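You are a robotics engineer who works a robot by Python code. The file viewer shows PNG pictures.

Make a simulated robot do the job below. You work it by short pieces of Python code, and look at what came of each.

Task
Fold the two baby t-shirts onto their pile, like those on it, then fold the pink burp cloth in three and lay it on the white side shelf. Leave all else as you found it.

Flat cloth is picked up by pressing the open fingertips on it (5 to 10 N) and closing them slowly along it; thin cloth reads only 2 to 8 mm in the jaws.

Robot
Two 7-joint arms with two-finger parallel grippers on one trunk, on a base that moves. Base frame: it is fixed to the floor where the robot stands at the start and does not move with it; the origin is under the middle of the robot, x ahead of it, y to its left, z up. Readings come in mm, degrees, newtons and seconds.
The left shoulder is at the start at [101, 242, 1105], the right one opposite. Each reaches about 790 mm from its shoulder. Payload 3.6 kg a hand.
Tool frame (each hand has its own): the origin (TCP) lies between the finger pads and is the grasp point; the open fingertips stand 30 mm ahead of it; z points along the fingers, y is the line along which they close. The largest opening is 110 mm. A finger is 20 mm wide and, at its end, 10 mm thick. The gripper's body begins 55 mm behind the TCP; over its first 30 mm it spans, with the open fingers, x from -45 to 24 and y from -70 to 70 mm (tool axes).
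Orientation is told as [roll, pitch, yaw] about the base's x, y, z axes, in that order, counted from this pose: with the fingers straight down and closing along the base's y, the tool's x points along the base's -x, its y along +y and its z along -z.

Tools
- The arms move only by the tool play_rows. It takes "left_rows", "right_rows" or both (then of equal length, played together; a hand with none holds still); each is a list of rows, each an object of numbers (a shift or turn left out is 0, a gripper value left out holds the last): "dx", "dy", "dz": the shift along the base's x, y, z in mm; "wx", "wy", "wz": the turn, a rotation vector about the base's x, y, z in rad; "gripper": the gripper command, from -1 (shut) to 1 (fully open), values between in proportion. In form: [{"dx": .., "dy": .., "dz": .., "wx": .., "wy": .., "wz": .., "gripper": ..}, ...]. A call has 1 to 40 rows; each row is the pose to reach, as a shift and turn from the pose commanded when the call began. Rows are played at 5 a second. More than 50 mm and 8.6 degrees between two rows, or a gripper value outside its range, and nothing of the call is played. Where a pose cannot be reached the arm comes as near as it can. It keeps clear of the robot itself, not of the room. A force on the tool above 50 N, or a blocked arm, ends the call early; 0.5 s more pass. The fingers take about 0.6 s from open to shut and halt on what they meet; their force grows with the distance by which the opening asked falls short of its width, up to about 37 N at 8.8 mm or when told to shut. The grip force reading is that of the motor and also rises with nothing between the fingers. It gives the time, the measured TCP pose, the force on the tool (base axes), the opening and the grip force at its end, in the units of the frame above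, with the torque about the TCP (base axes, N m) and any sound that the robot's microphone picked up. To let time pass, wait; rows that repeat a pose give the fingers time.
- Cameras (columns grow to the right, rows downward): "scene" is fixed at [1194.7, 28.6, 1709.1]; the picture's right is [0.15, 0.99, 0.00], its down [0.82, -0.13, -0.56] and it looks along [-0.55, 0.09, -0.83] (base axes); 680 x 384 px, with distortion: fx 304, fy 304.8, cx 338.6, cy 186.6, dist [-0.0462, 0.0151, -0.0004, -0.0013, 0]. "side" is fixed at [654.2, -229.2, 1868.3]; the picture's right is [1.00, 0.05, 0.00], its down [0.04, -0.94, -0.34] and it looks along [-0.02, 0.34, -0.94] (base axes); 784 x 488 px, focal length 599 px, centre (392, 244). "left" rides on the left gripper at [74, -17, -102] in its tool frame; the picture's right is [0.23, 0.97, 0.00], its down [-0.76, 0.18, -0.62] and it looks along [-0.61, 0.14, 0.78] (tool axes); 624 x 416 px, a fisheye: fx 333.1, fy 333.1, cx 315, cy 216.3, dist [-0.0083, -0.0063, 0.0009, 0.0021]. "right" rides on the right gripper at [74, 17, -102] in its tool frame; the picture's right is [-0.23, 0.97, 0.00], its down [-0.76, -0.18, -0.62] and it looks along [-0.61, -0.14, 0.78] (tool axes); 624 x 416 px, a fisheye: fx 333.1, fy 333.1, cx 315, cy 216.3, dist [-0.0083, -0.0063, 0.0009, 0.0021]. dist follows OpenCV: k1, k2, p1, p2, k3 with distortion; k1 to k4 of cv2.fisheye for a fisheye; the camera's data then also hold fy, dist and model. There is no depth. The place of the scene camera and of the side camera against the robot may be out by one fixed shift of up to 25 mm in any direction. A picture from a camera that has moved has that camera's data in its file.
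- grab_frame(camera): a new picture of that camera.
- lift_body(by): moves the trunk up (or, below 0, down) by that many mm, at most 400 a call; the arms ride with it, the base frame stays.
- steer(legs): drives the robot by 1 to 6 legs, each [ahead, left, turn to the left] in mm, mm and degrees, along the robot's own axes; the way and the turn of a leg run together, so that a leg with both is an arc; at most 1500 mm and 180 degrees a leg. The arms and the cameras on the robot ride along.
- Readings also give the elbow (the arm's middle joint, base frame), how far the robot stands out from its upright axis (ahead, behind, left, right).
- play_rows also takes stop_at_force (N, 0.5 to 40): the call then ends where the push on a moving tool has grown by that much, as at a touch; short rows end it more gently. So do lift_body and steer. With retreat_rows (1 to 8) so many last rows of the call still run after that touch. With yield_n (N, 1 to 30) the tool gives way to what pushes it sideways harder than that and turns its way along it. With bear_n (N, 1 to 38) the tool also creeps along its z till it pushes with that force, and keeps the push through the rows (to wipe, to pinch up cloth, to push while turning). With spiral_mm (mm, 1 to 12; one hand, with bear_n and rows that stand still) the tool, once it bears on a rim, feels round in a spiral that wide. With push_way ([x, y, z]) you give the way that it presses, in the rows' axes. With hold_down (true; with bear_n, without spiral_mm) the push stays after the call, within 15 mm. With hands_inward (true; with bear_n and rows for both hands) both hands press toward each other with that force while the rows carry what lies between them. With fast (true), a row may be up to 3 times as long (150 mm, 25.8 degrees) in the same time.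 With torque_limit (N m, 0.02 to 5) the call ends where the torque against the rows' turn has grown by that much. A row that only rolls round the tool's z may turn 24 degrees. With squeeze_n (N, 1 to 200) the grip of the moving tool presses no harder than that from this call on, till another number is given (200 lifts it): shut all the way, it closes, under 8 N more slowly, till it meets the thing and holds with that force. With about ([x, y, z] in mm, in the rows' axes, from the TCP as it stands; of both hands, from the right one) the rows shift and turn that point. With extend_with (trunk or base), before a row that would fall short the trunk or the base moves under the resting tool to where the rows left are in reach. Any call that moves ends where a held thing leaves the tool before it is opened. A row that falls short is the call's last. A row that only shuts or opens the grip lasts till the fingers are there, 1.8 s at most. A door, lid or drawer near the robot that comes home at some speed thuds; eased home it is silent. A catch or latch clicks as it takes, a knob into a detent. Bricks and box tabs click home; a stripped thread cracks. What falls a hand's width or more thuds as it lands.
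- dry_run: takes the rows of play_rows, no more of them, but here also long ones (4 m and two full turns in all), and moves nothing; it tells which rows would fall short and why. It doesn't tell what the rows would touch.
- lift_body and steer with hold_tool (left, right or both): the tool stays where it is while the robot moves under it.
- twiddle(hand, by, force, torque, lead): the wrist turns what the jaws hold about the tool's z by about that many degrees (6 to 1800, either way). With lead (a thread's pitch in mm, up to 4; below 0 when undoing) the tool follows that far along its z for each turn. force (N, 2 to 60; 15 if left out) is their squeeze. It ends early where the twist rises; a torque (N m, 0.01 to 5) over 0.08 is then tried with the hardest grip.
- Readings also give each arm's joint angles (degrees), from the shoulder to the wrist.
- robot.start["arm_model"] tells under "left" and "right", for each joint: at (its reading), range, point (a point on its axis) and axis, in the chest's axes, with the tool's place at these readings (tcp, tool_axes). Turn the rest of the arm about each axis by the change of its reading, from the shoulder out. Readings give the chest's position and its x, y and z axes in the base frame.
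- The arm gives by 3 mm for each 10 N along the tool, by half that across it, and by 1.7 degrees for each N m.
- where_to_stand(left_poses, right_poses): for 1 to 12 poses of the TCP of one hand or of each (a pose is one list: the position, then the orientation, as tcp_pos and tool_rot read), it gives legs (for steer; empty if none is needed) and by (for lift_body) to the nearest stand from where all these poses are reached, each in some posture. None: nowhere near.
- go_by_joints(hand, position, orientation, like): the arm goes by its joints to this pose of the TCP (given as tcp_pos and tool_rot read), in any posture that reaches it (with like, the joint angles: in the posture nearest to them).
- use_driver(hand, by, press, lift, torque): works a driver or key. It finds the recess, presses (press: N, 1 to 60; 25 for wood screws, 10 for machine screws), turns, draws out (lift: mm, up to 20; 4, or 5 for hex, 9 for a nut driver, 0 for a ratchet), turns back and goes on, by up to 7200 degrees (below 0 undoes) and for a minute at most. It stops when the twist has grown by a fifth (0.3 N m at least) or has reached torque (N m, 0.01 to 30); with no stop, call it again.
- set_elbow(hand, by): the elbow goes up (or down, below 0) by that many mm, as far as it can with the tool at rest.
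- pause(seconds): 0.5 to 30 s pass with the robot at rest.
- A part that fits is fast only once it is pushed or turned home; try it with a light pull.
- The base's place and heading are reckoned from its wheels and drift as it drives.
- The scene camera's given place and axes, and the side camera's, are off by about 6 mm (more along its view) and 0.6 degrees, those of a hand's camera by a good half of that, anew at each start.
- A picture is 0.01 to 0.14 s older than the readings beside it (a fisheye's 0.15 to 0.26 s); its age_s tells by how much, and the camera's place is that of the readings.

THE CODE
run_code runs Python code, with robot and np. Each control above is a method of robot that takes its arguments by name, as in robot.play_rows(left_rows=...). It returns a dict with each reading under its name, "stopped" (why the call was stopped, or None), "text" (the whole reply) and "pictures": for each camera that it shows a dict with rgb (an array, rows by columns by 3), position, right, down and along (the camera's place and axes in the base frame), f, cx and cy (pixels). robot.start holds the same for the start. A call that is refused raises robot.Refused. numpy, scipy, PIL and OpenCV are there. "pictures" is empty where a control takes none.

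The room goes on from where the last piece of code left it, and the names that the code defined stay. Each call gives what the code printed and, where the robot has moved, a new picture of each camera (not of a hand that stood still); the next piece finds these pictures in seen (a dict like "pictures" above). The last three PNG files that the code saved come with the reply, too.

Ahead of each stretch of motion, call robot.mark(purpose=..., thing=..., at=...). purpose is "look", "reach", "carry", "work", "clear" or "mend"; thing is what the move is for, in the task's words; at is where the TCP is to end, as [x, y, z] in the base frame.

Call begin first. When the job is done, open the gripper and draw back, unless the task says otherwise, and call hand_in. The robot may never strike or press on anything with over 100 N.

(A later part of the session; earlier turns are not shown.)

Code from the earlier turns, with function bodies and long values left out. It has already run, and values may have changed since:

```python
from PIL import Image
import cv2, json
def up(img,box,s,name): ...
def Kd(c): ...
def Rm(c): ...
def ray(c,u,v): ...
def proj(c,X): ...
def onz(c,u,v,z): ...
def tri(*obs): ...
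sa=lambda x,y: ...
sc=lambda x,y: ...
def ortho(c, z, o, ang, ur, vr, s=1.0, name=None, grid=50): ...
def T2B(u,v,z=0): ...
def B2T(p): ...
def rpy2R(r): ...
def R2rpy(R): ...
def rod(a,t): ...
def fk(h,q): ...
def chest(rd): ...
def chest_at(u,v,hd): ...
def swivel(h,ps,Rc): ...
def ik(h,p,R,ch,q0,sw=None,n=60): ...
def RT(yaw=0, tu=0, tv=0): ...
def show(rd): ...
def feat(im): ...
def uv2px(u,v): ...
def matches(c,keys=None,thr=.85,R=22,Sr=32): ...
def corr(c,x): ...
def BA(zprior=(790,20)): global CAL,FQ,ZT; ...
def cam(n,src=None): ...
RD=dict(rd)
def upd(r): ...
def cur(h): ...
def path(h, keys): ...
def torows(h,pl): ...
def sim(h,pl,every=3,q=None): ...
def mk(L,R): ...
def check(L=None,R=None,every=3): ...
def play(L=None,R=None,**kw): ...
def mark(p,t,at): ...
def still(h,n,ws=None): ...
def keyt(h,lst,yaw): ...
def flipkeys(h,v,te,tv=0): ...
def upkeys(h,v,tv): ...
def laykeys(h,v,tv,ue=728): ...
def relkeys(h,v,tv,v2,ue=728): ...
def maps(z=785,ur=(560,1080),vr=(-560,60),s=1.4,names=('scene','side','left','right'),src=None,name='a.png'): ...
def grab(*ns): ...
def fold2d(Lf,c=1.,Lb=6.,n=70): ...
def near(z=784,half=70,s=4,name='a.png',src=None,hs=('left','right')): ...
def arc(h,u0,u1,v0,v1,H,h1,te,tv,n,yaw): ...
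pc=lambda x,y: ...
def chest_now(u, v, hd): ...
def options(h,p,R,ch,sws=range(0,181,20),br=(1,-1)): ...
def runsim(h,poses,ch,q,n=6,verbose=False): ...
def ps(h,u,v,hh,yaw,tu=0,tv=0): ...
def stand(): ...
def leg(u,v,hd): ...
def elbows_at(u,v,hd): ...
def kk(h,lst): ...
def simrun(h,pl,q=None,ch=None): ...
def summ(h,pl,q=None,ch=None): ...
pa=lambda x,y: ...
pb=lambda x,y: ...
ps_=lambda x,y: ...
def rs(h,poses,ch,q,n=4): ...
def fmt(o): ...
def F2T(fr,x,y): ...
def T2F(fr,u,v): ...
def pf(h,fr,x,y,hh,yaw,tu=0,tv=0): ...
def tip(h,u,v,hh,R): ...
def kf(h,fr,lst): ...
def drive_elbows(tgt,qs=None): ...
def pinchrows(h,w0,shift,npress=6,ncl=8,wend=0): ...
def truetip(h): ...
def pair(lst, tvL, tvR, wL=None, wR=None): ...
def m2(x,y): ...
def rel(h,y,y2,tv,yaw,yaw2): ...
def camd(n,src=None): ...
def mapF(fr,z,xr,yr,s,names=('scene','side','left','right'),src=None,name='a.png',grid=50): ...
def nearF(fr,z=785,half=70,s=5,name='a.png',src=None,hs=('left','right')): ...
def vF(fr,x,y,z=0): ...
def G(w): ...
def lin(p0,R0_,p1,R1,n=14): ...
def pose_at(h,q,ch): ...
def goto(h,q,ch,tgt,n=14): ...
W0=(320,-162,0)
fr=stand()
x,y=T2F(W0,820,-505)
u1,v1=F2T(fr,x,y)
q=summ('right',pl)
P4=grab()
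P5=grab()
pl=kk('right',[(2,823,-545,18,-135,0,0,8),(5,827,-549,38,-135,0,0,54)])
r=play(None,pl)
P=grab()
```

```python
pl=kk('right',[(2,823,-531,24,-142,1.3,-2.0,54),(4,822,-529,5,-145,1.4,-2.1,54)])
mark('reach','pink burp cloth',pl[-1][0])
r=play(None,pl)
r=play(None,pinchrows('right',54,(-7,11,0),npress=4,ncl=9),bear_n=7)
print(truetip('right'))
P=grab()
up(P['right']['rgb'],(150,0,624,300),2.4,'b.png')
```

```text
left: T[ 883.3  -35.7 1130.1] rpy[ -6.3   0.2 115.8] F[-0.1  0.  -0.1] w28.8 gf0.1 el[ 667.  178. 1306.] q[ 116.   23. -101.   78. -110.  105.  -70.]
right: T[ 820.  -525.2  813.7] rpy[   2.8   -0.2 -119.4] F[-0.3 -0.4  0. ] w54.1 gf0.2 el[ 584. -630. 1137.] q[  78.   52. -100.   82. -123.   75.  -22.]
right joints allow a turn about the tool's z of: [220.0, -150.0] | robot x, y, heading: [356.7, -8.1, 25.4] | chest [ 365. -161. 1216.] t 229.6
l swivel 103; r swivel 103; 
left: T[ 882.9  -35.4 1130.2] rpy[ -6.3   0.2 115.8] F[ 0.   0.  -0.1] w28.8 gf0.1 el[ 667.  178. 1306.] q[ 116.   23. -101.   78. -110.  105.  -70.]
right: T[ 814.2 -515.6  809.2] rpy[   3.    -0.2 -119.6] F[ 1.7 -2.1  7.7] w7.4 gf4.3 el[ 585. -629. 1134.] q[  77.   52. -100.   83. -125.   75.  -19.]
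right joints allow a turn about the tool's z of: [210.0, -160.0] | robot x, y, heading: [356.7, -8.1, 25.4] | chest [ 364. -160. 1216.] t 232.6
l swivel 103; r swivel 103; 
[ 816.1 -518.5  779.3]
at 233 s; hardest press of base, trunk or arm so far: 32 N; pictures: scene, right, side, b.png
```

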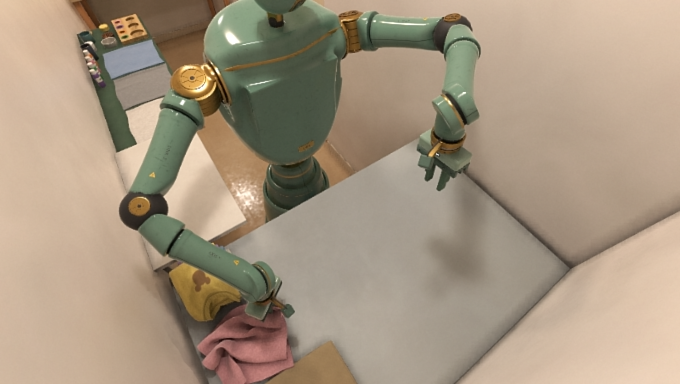

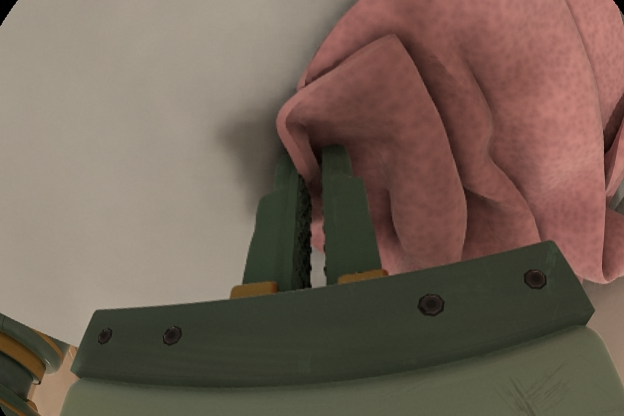

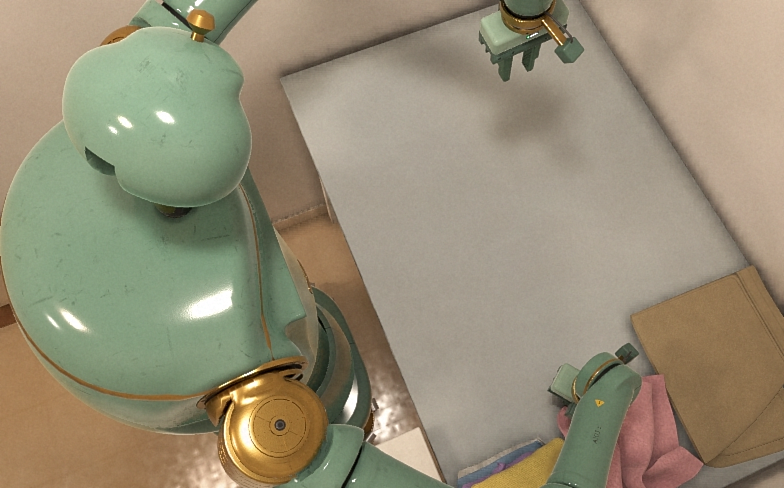

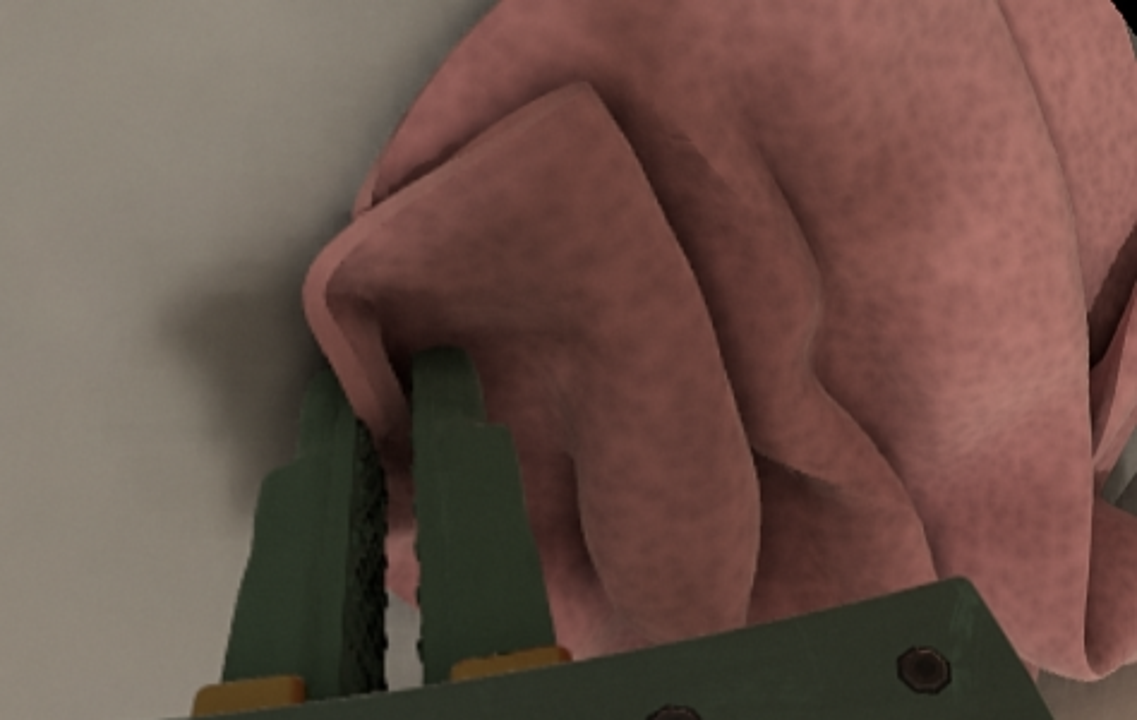

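```python
pl=kk('right',[(2,816,-508,18,-145,1,-1,None),(6,818,-420,40,-143,0,0,None),(13,818,-215,36,-140,0,0,None),(17,816,-150,14,-140,0,0,None)])
summ('right',pl)
d=robot.dry_run(**mk(None,pl))['text'][:200]; print(d)
if 'every row' in d:
    mark('carry','pink burp cloth',pl[-1][0])
    r=play(None,pl)
    P=grab()
    maps(z=790,ur=(680,1040),vr=(-760,-80),s=1.1,names=('scene','side'),src=P)
    up(P['right']['rgb'],(0,0,624,416),1.8,'b.png')
```

```text
right err 0 elbow v -632.0 -386.0 zmin 1103.0 margins [ 89.  25.  47.  55.  35.  76. 152.] end [  77.    2.  -99.   64. -129.   87.    0.] sw 88
every row is in reach
left: T[ 883.4  -35.2 1130. ] rpy[ -6.3   0.2 115.8] F[-0.1 -0.  -0.2] w28.8 gf0.1 el[ 667.  178. 1306.] q[ 116.   23. -101.   78. -110.  105.  -70.]
right: T[ 813.9 -147.9  819.7] rpy[  -0.1    0.  -114.7] F[-0.3 -0.7  0. ] w4.1 gf37.4 el[ 677. -387. 1103.] q[  77.    2.  -99.   64. -129.   86.    1.]
right joints allow a turn about the tool's z of: [190.0, -180.0] | robot x, y, heading: [356.7, -8.1, 25.4] | chest [ 365. -160. 1216.] t 236.3
l swivel 103; r swivel 88;
at 236 s; hardest press of base, trunk or arm so far: 32 N; pictures: scene, right, side, a.png, b.png
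```

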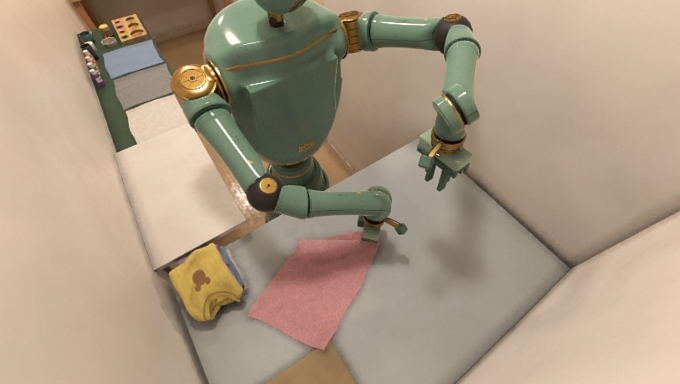

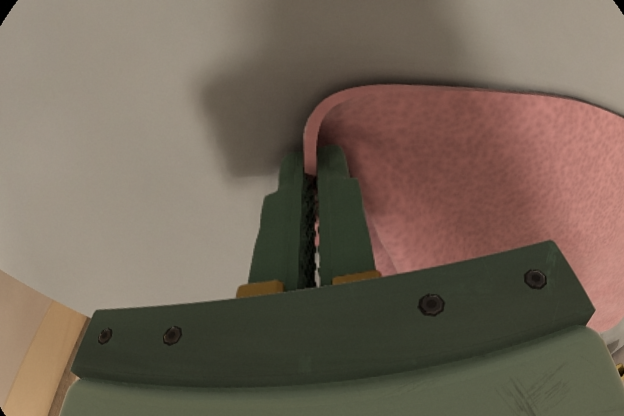

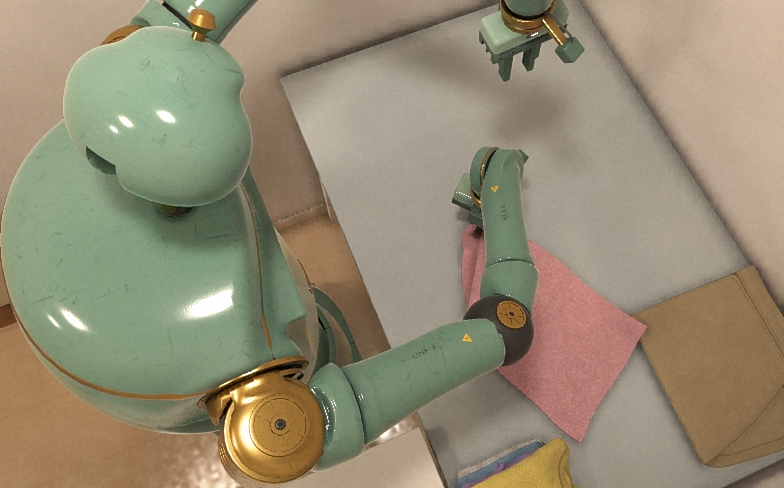

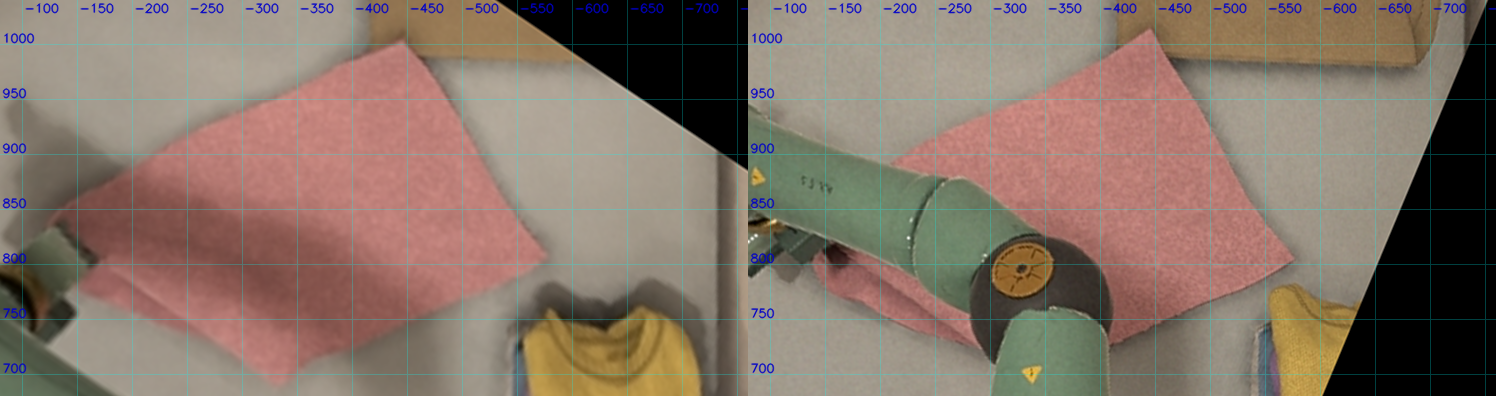

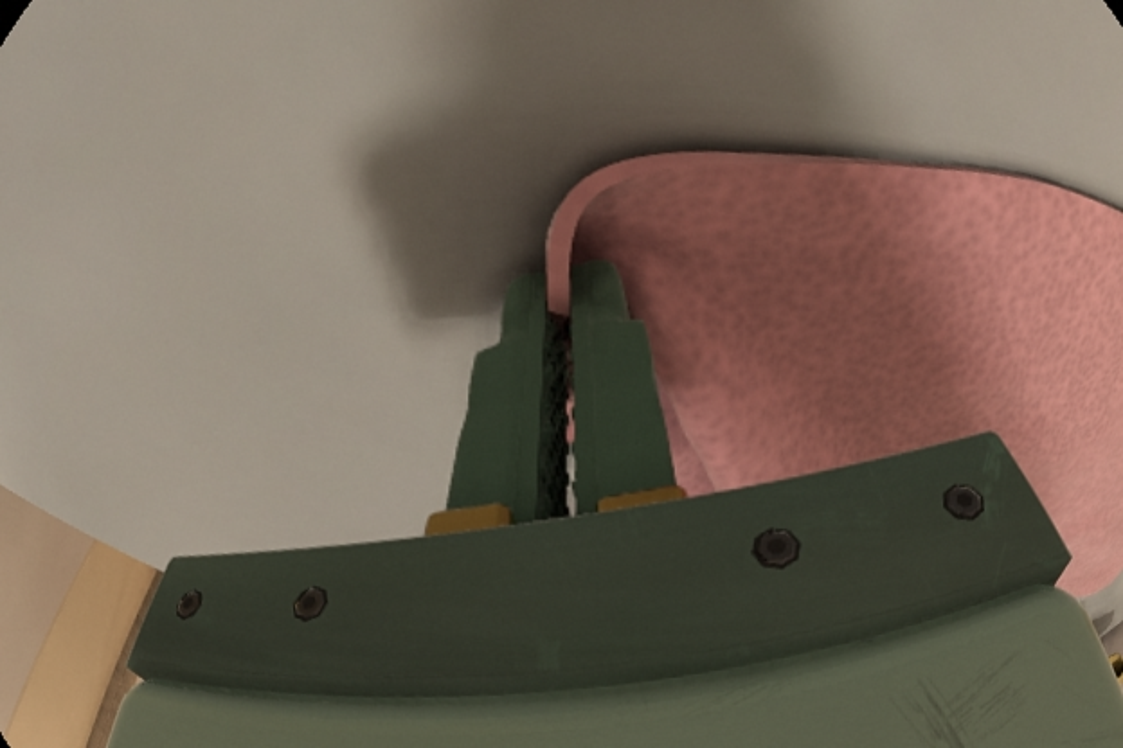

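```python
def avg(n,k=6):
    ps_l=[robot.grab_frame(camera=n)['pictures'][n] for i in range(k)]
    d=dict(ps_l[0]); d['rgb']=np.mean([p['rgb'].astype(float) for p in ps_l],0).round().astype(np.uint8); return d
PA={n:avg(n) for n in ('scene','side')}
im=PA['scene']['rgb'].astype(float); im=np.clip((im-60)*1.8,0,255).astype(np.uint8)
up(im,(270,215,400,290),9,'a.png')
im=PA['side']['rgb'].astype(float); im=np.clip((im-40)*1.6,0,255).astype(np.uint8)
up(im,(430,200,560,400),5,'b.png')
```

```text
at 236 s; hardest press of base, trunk or arm so far: 32 N; pictures: a.png, b.png
```

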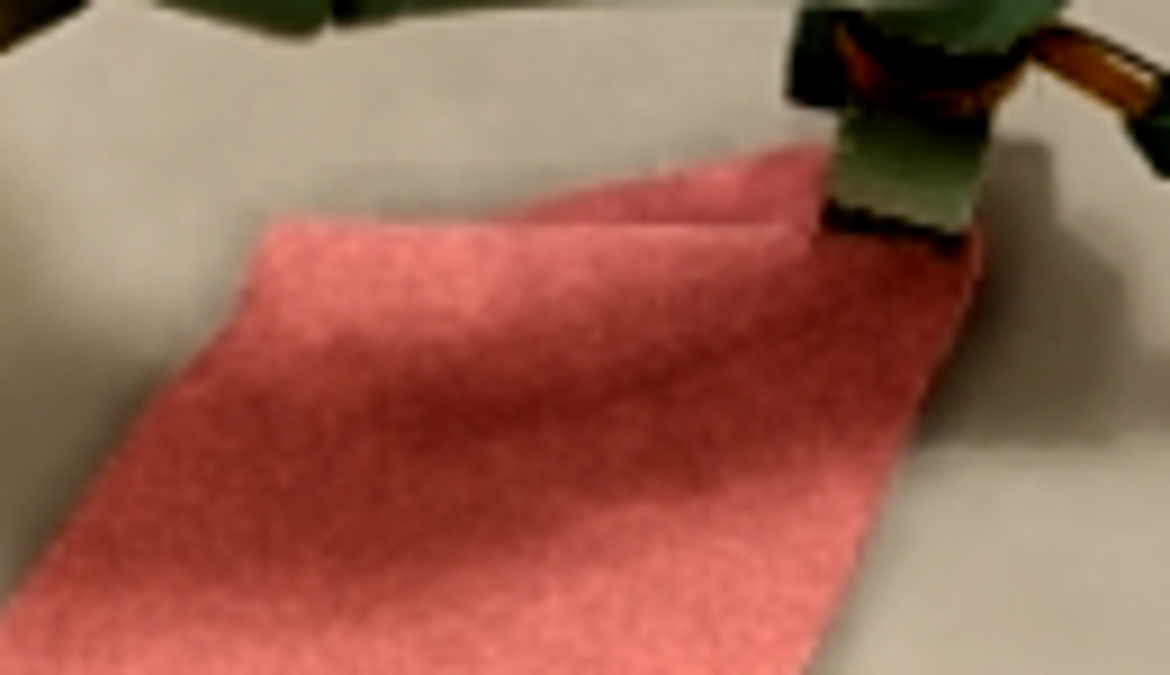

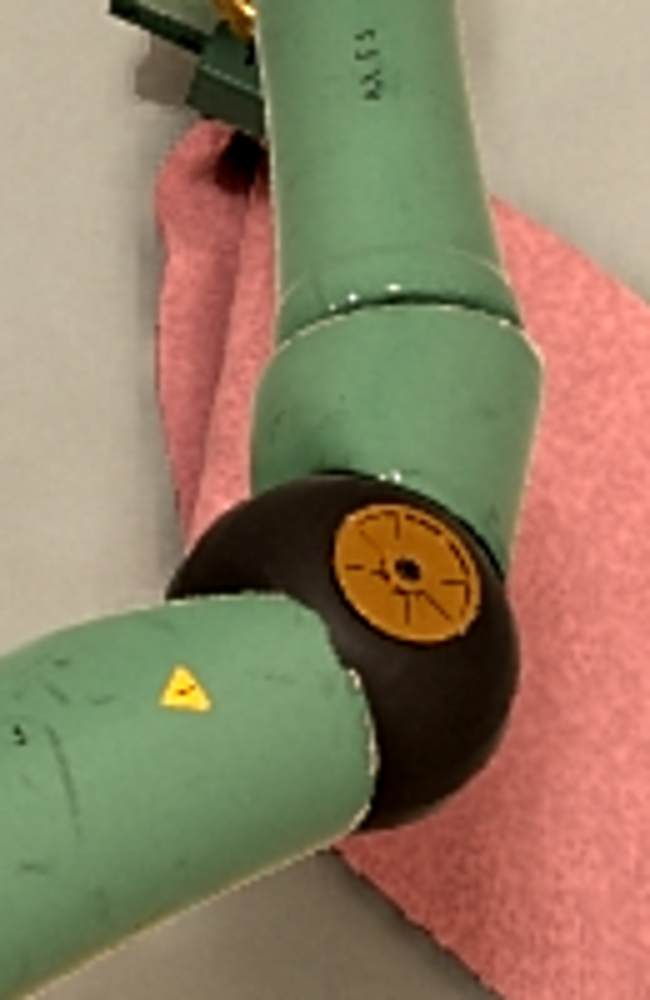

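```python
W=stand(); ch=chest(RD)
for (u,v,tv) in [(620,-20,20),(610,10,25),(600,30,30),(620,40,30),(640,40,25)]:
    pl=kk('right',[(3,790,-125,30,-137,0,3,None),(11,u+25,v-20,26,-114,-3,tv-3,None),(13,u,v,14,-110,-4,tv,None)])
    q=summ('right',pl); print((u,v,tv),robot.dry_run(**mk(None,pl))['text'][:200])
    d=np.array([u-816,v+150]); s=np.linalg.norm(d); a=np.degrees(np.arctan2(-d[1],-d[0])); th0=a+90
    th=2*np.degrees(np.arctan(np.tan(np.radians(th0/2))*np.exp(-s/290))); dg=np.radians(a-th)
    B=np.array([u,v])+350*np.array([np.cos(dg+np.radians(33.5)),np.sin(dg+np.radians(33.5))]); C=np.array([u,v])+425*np.array([np.cos(dg),np.sin(dg)])
    print('  B',B.round(),'C',C.round(),'left dist',np.hypot(B[0]-383,B[1]-82).round())
```

```text
right err 0 elbow v -398.0 -378.0 zmin 1054.0 margins [ 92.  24.  46.  49.  24.  77. 163.] end [  67.    1. -101.   95. -140.   73.    8.] sw 75
(620, -20, 20) every row is in reach
  B [ 932. -178.] C [ 830. -389.] left dist 608.0
right err 0 elbow v -397.0 -367.0 zmin 1041.0 margins [ 92.  22.  47.  51.  22.  77. 161.] end [  64.   -1. -100.   93. -142.   68.    9.] sw 72
(610, 10, 25) every row is in reach
  B [ 922. -148.] C [ 820. -359.] left dist 586.0
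right err 0 elbow v -398.0 -365.0 zmin 1028.0 margins [ 92.  21.  47.  51.  20.  77. 160.] end [  61.   -2. -100.   92. -144.   64.   11.] sw 68
(600, 30, 30) every row is in reach
  B [ 913. -126.] C [ 813. -338.] left dist 570.0
right err 0 elbow v -396.0 -355.0 zmin 1031.0 margins [ 92.  20.  48.  56.  24.  77. 163.] end [  62.   -3.  -98.   87. -140.   63.    6.] sw 68
(620, 40, 30) every row is in reach
  B [ 925. -132.] C [ 814. -338.] left dist 583.0
right err 0 elbow v -392.0 -336.0 zmin 1046.0 margins [ 92.  16.  48.  62.  28.  77. 167.] end [  65.   -7.  -98.   81. -136.   67.    2.] sw 71
(640, 40, 25) every row is in reach
  B [ 937. -145.] C [ 817. -347.] left dist 599.0
at 236 s; hardest press of base, trunk or arm so far: 32 N; pictures: scene, side
```

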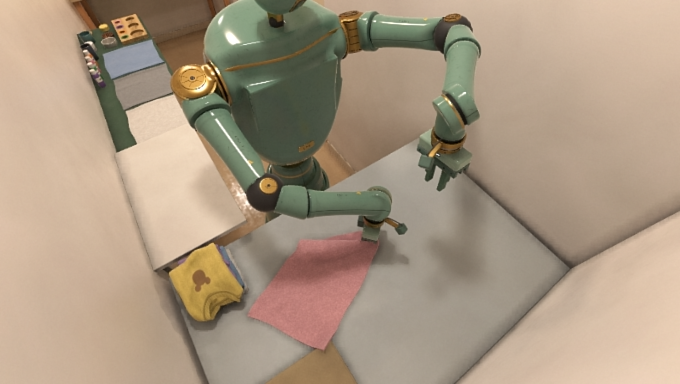

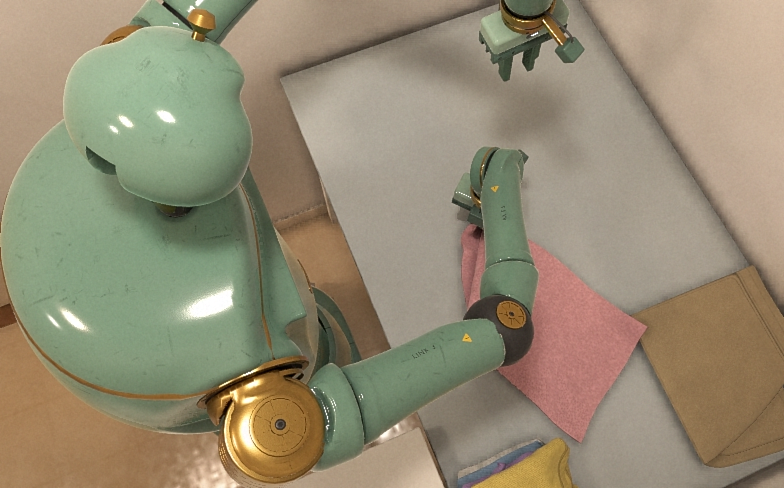

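```python
u,v,tv=604,30,29
pl=kk('right',[(3,790,-125,28,-137,0,3,None),(11,u+25,v-20,24,-114,-3,tv-3,None),(13,u,v,14,-110,-4,tv,None)])
mark('carry','pink burp cloth',pl[-1][0])
r=play(None,pl)
P=grab()
maps(z=786,ur=(540,1040),vr=(-500,100),s=1.2,names=('scene','side'),src=P)
```

```text
left: T[ 883.3  -35.5 1130. ] rpy[ -6.3   0.2 115.8] F[0. 0. 0.] w28.8 gf0.0 el[ 667.  178. 1306.] q[ 116.   23. -101.   78. -110.  105.  -70.]
right: T[604.2  16.4 819.4] rpy[-14.5  25.7 -86.6] F[ 0.3 -0.   0.1] w3.9 gf37.4 el[ 637. -361. 1033.] q[  62.   -2. -100.   91. -142.   64.   10.]
right joints allow a turn about the tool's z of: [180.0, -240.0] | robot x, y, heading: [356.7, -8.1, 25.4] | chest [ 365. -161. 1216.] t 239.6
l swivel 103; r swivel 69;
at 240 s; hardest press of base, trunk or arm so far: 32 N; pictures: scene, right, side, a.png
```

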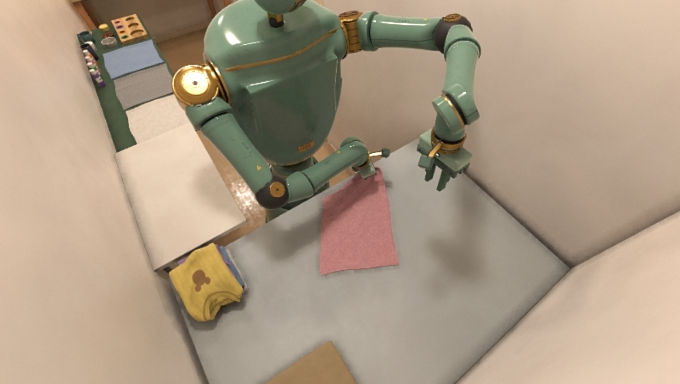

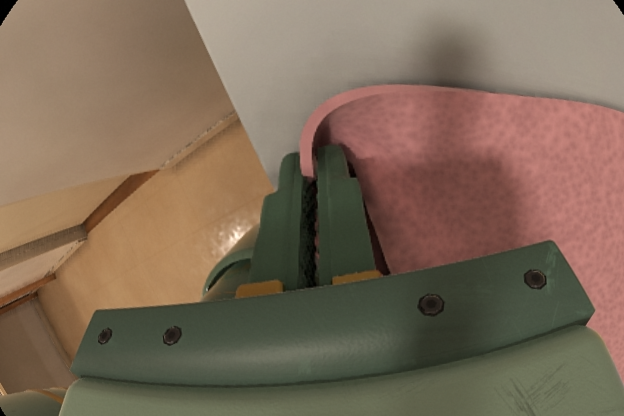

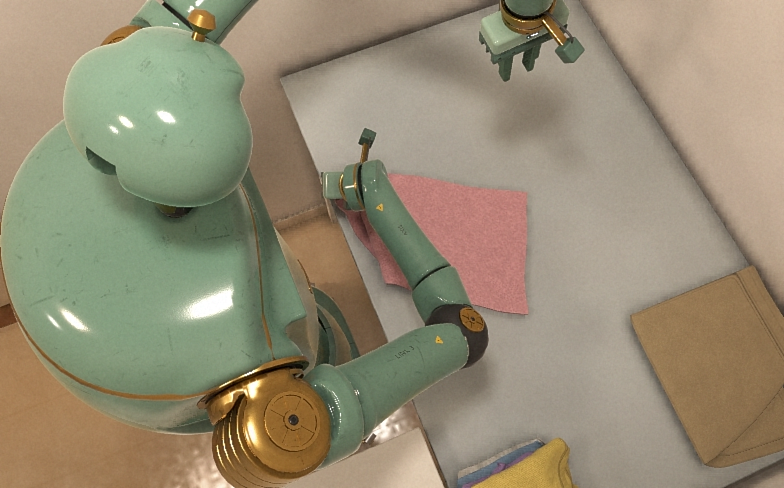

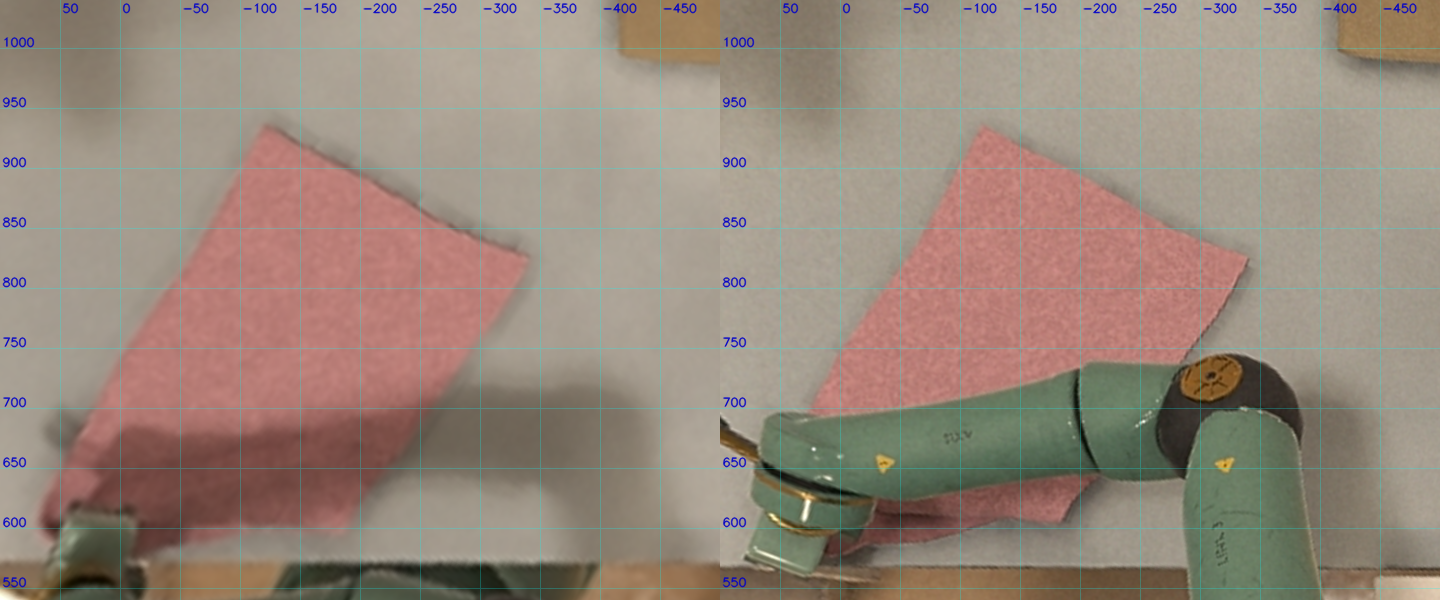

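```python
ch=chest(RD)
for (u,v) in [(905,-133),(890,-122),(882,-116),(875,-110)]:
    o=rs('left',[pf('left',(u,v,-27),0,0,60,90,-2),pf('left',(u,v,-27),0,0,0,90,-2)],ch,RD['left_joint angles'],8); print((u,v),fmt(o),o[0].round())
pl=kk('right',[(3,582,48,14,-108,-5,29,None),(6,576,58,24,-108,-5,27,26),(9,610,20,90,-110,-4,20,40),(18,790,-305,70,-117,-2,1,50)])
pl[3]=(pl[3][0],pl[3][1],14); pl[4]=(pl[4][0],pl[4][1],22)
q=summ('right',pl); print(robot.dry_run(**mk(None,pl))['text'][:300])
```

```text
(905, -133) err 6 el -32..169 mg 7(J2) [  79.  -14. -119.   16.  -94.   81. -110.]
(890, -122) err 0 el 25..171 mg 18(J2) [  80.   -5. -107.   33. -110.   82. -100.]
(882, -116) err 0 el 45..172 mg 22(J2) [  81.   -1. -107.   41. -111.   82.  -96.]
(875, -110) err 0 el 61..174 mg 24(J2) [  81.    1. -107.   46. -112.   81.  -93.]
right err 0 elbow v -545.0 -324.0 zmin 1030.0 margins [ 82.  14.  43.  42.  20.  78. 149.] end [  88.   32. -104.   96. -123.   86.  -23.] sw 98
every row is in reach
at 240 s; hardest press of base, trunk or arm so far: 32 N; pictures: scene, side
```

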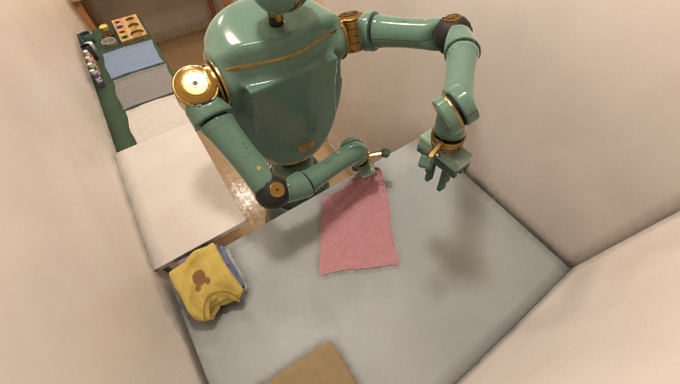

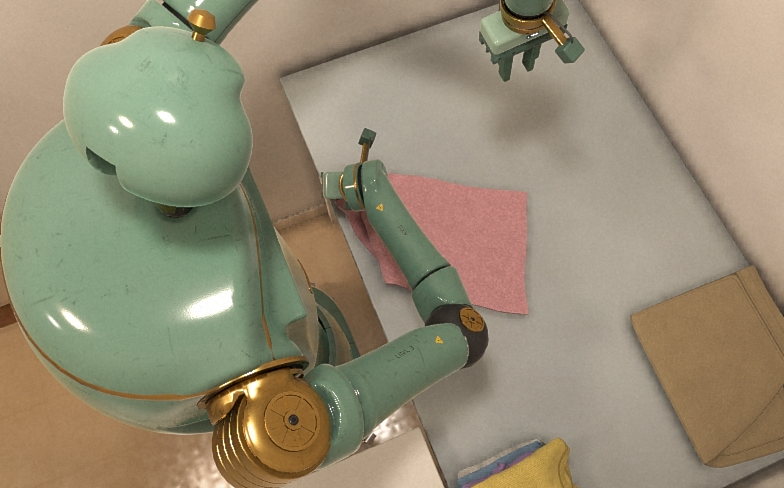

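```python
plR=kk('right',[(3,582,48,14,-108,-5,29,None),(6,577,57,24,-108,-5,27,26),(9,612,18,90,-110,-4,20,40),(19,790,-308,65,-117,-2,1,50)])
plR[3]=(plR[3][0],plR[3][1],14); plR[4]=(plR[4][0],plR[4][1],22)
p0,R0l=cur('left')
plL=path('left',[(8,p0,R0l,29),(19,*pf('left',(886,-119,-27),0,0,65,90,-2),50)])
summ('left',plL); summ('right',plR)
d=robot.dry_run(**mk(plL,plR))['text'][:300]; print(d)
if 'every row' in d:
    mark('reach','pink burp cloth',plR[-1][0])
    r=play(plL,plR)
    P=grab()
    maps(z=786,ur=(540,1000),vr=(-420,100),s=1.2,names=('scene','side'),src=P,name='b.png')
    near(z=786,half=60,s=5,src=P)
```

```text
left err 0 elbow v 65.0 178.0 zmin 1159.0 margins [54. 25. 41. 49. 53. 59. 78.] end [  88.    2. -106.   51. -111.   87.  -94.] sw 102
right err 0 elbow v -546.0 -325.0 zmin 1030.0 margins [ 83.  14.  43.  42.  20.  78. 149.] end [  87.   33. -104.   95. -123.   85.  -23.] sw 98
every row is in reach
Traceback (most recent call last):
  File "code107", line 9, in <module>
    r=play(plL,plR)
  File "code13", line 48, in play
    r=upd(robot.play_rows(**mk(L,R),**kw)); show(r)
          ~~~~~~~~~~~~~~~^^^^^^^^^^^^^^^^
Refused: row 19 steps farther than a row can; nothing moved
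at 240 s; hardest press of base, trunk or arm so far: 32 N; pictures: scene, side
```

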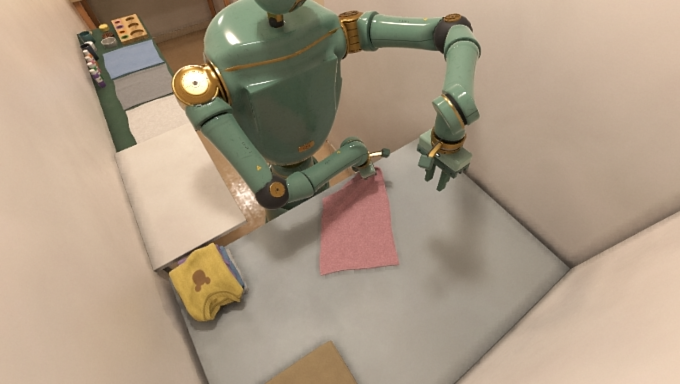

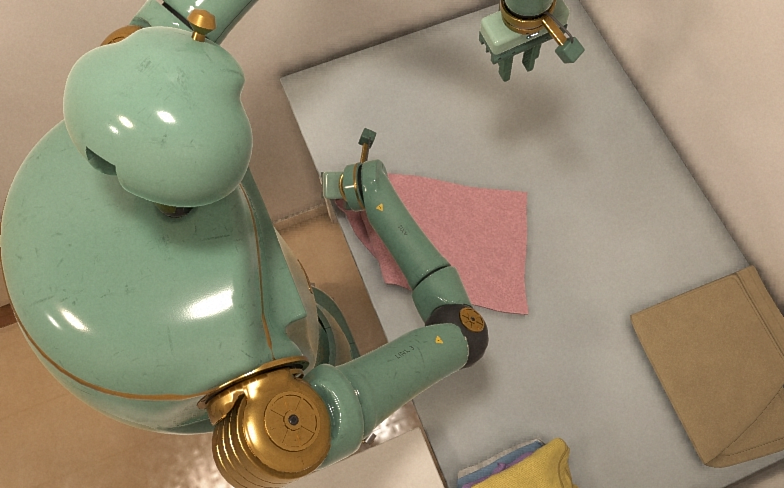

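```python
plR=kk('right',[(3,582,48,14,-108,-5,29,None),(6,577,57,24,-108,-5,27,26),(9,612,18,90,-110,-4,20,40),(18,772,-275,82,-116,-2,3,50),(21,790,-308,65,-117,-2,1,50)])
plR[3]=(plR[3][0],plR[3][1],14); plR[4]=(plR[4][0],plR[4][1],22)
p0,R0l=cur('left')
plL=path('left',[(9,p0,R0l,29),(18,*pf('left',(886,-112,-25),0,0,100,90,-2),50),(21,*pf('left',(886,-119,-27),0,0,65,90,-2),50)])
def steps(h,pl):
    p=np.array([cur(h)[0]]+[x[0] for x in pl]); return np.linalg.norm(np.diff(p,axis=0),axis=1).max().round()
print(steps('left',plL),steps('right',plR))
d=robot.dry_run(**mk(plL,plR))['text'][:300]; print(d)
if 'every row' in d:
    mark('reach','pink burp cloth',plR[-1][0])
    r=play(plL,plR)
    P=grab()
    maps(z=786,ur=(540,1000),vr=(-420,100),s=1.2,names=('scene','side'),src=P,name='b.png')
    near(z=786,half=60,s=5,src=P)
```

```text
34.0 45.0
every row is in reach
left: T[ 887.5 -120.7  880.2] rpy[ 2.2  0.  88.2] F[-0.2 -0.4 -0.3] w49.7 gf0.1 el[ 692.   64. 1160.] q[  89.    2. -107.   51. -110.   87.  -94.]
right: T[ 788.8 -308.3  873.6] rpy[ -2.2  -0.1 -91.4] F[-0.   0.1 -0.1] w50.4 gf0.0 el[ 656. -547. 1158.] q[  87.   33. -104.   96. -124.   86.  -23.]
left joints allow a turn about the tool's z of: [80.0, -280.0] | right joints allow a turn about the tool's z of: [220.0, -150.0] | robot x, y, heading: [356.7, -8.1, 25.4] | chest [ 365. -161. 1216.] t 244.4
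l swivel 103; r swivel 97;
at 244 s; hardest press of base, trunk or arm so far: 32 N; pictures: scene, right, left, side, b.png, a.png
```

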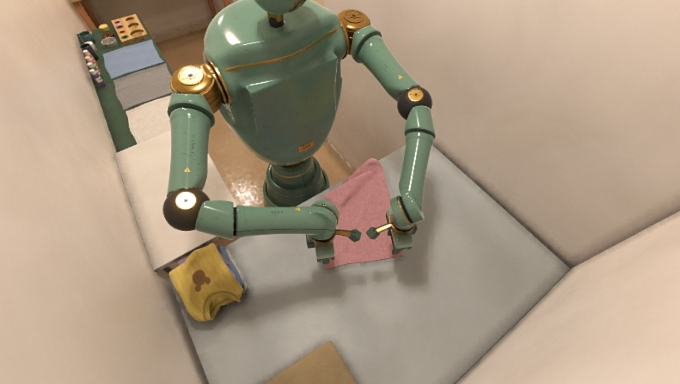

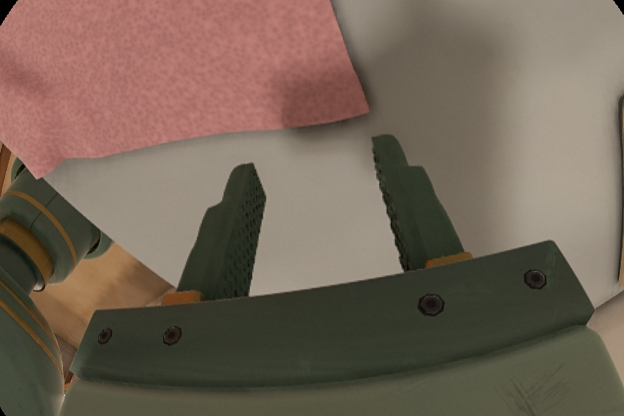

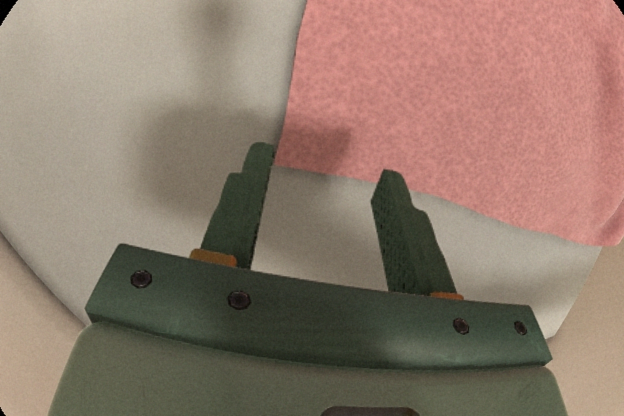

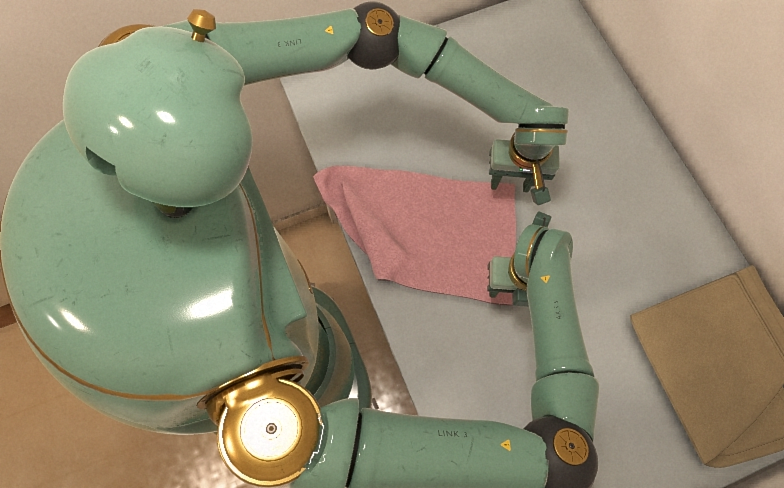

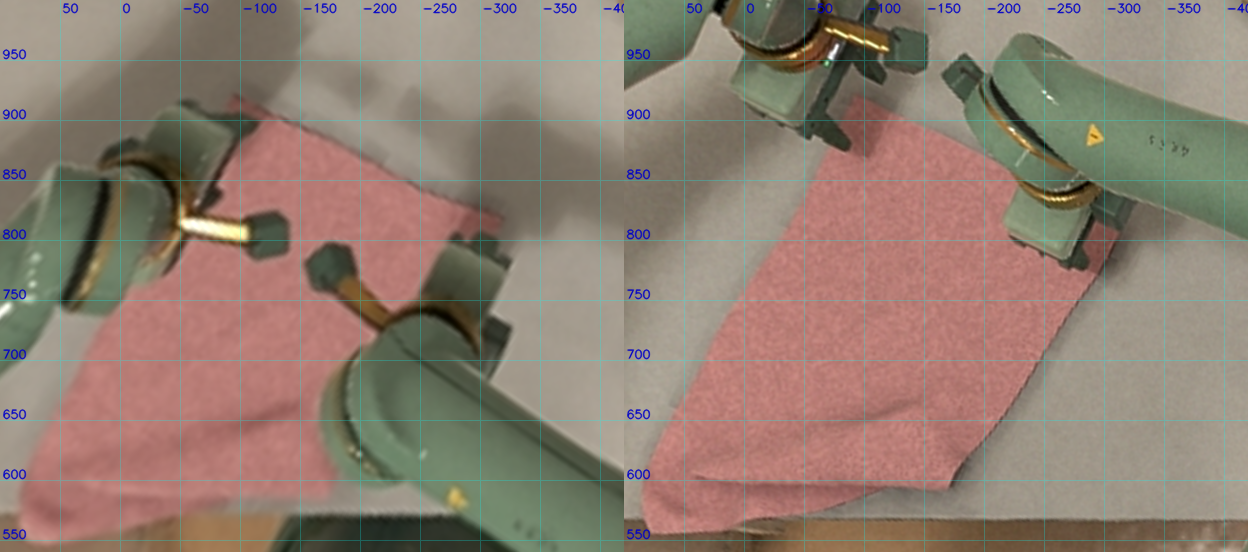

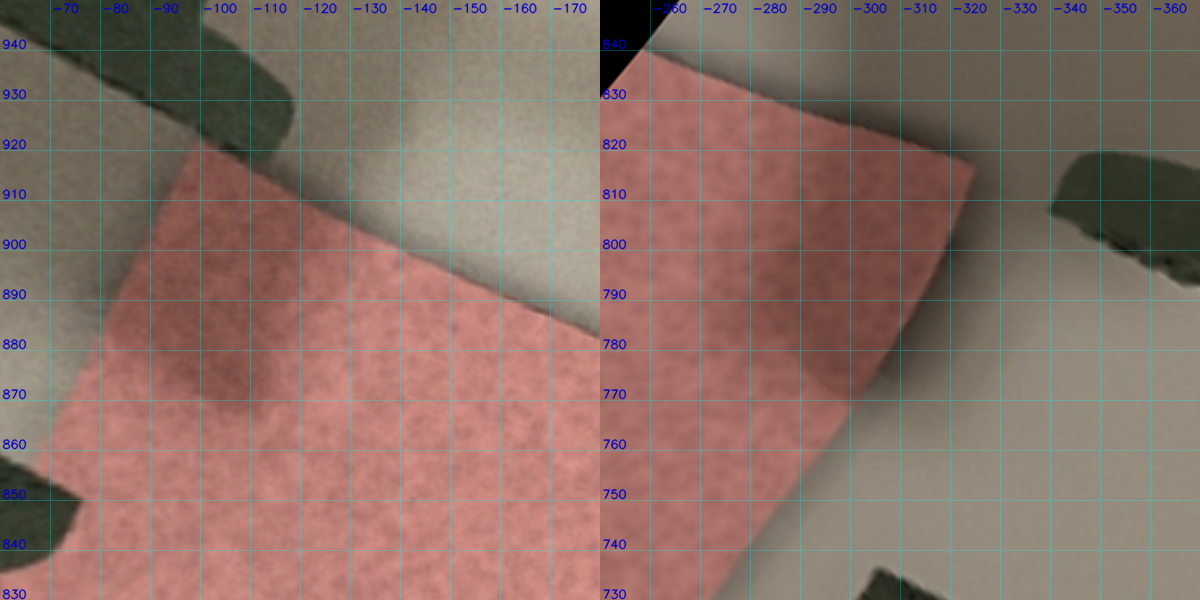

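```python
FB=(921,-100,-25)
plL=kf('left',FB,[(2,-19,-14,28,90,-2.3,0,46),(4,-18,-14,5,90,-2.3,0,46)])
plR=kf('right',FB,[(2,-19,-233,28,-90,-2.3,0,46),(4,-18,-232,5,-90,-2.3,0,46)])
summ('left',plL); summ('right',plR)
d=robot.dry_run(**mk(plL,plR))['text'][:300]; print(d)
if 'every row' in d:
    mark('reach','pink burp cloth',plL[-1][0])
    r=play(plL,plR)
    P=grab()
    nearF(FB,z=785,half=50,s=6,src=P)
    print([np.round(T2F(FB,*truetip(h)[:2]),1) for h in ('left','right')])
```

```text
left err 0 elbow v 30.0 57.0 zmin 1117.0 margins [84. 19. 40. 30. 55. 78. 70.] end [  81.   -4. -107.   32. -109.   83. -102.] sw 101
right err 0 elbow v -536.0 -521.0 zmin 1122.0 margins [ 85.  50.  43.  54.  40.  81. 144.] end [  80.   27. -104.   83. -124.   79.  -28.] sw 97
every row is in reach
left: T[ 900.6 -105.4  820.4] rpy[ 2.1  0.  90.5] F[-0.  -0.3 -0.2] w45.8 gf0.1 el[ 679.   35. 1119.] q[  81.   -3. -107.   34. -109.   82. -100.]
right: T[ 805.8 -302.1  813.3] rpy[ -2.2   0.3 -90. ] F[-0.  -0.1 -0.3] w46.5 gf0.0 el[ 659. -521. 1122.] q[  80.   28. -104.   84. -124.   79.  -27.]
left joints allow a turn about the tool's z of: [70.0, -280.0] | right joints allow a turn about the tool's z of: [220.0, -150.0] | robot x, y, heading: [356.7, -8.1, 25.4] | chest [ 365. -161. 1216.] t 245.6
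l swivel 101; r swivel 97; 
[array([-18.4, -13.5]), array([ -18.1, -231.7])]
at 246 s; hardest press of base, trunk or arm so far: 32 N; pictures: scene, right, left, side, a.png
```

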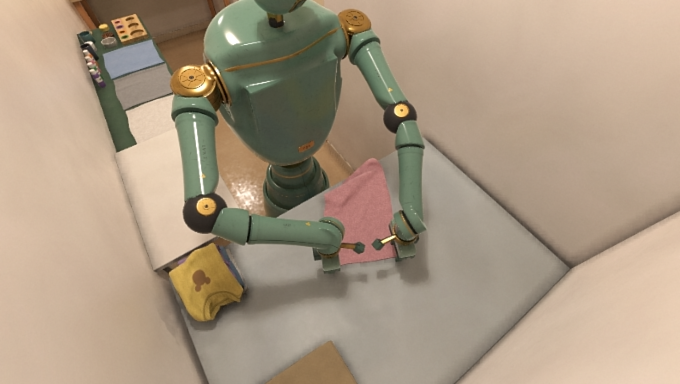

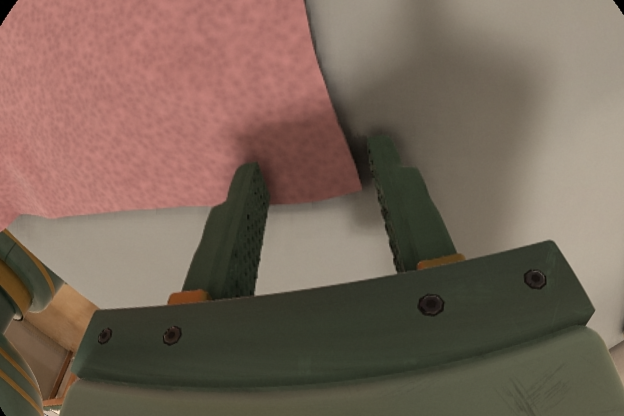

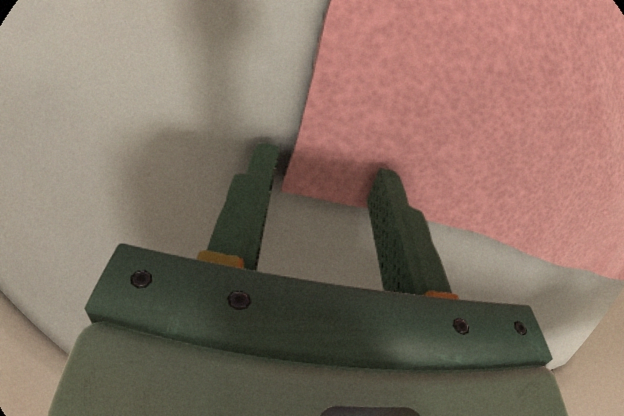

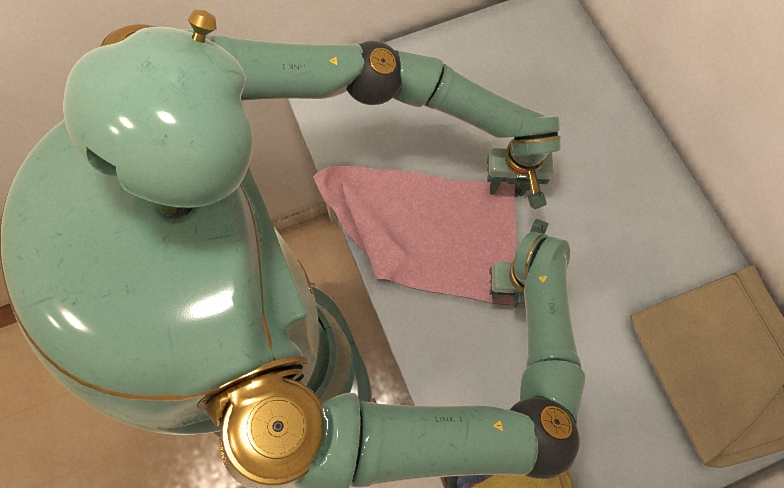

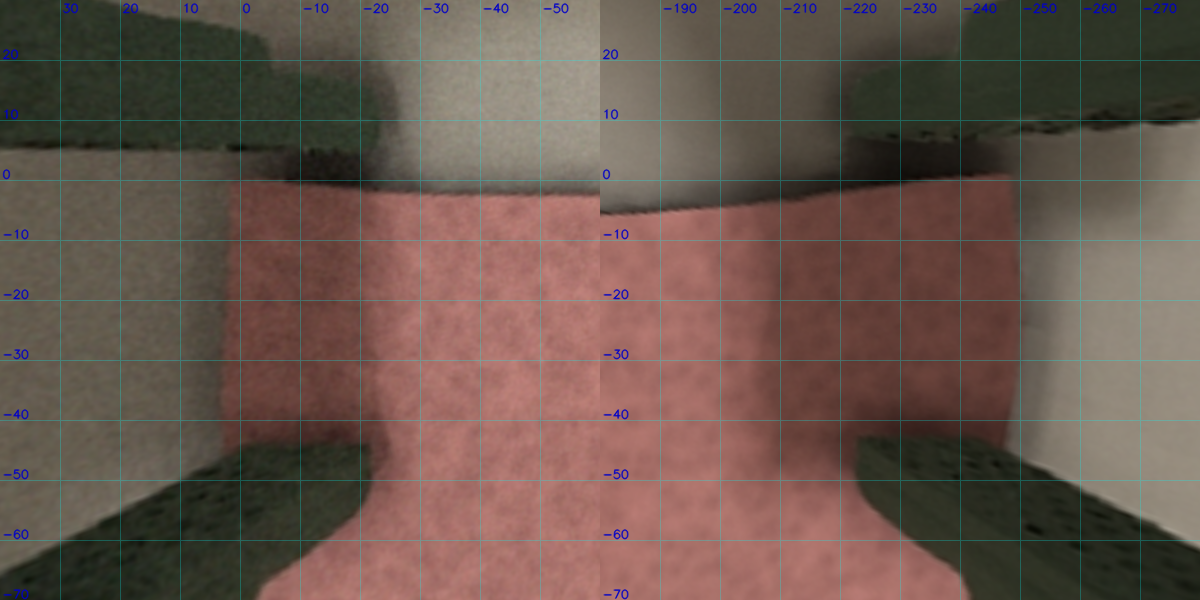

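```python
sh=vF(FB,-12,0)
mark('reach','pink burp cloth',cur('left')[0]+sh)
r=play(pinchrows('left',46,sh,npress=4,ncl=8),pinchrows('right',46,sh,npress=4,ncl=8),bear_n=7)
print([np.round(T2F(FB,*truetip(h)[:2]),1) for h in ('left','right')])
P=grab()
Image.fromarray(np.hstack([cv2.resize(P['left']['rgb'][40:300,180:480],None,fx=2.2,fy=2.2,interpolation=cv2.INTER_CUBIC),cv2.resize(P['right']['rgb'][40:300,150:450],None,fx=2.2,fy=2.2,interpolation=cv2.INTER_CUBIC)])).save('a.png')
```

```text
left: T[ 890.3 -101.3  816.5] rpy[ 1.9 -0.2 90.3] F[ 1.1 -1.3  5.1] w7.8 gf5.4 el[ 682.   54. 1120.] q[  81.    0. -108.   41. -110.   81.  -96.]
right: T[ 796.1 -297.1  809.1] rpy[ -2.2   0.3 -89.9] F[ 2.4 -0.4  7.5] w8.7 gf9.9 el[ 658. -522. 1119.] q[  80.   28. -104.   85. -125.   79.  -25.]
left joints allow a turn about the tool's z of: [70.0, -280.0] | right joints allow a turn about the tool's z of: [220.0, -150.0] | robot x, y, heading: [356.7, -8.1, 25.4] | chest [ 364. -161. 1216.] t 248.4
l swivel 102; r swivel 97; 
[array([-29.3, -14. ]), array([ -29. , -231.3])]
at 248 s; hardest press of base, trunk or arm so far: 32 N; pictures: scene, right, left, side, a.png
```

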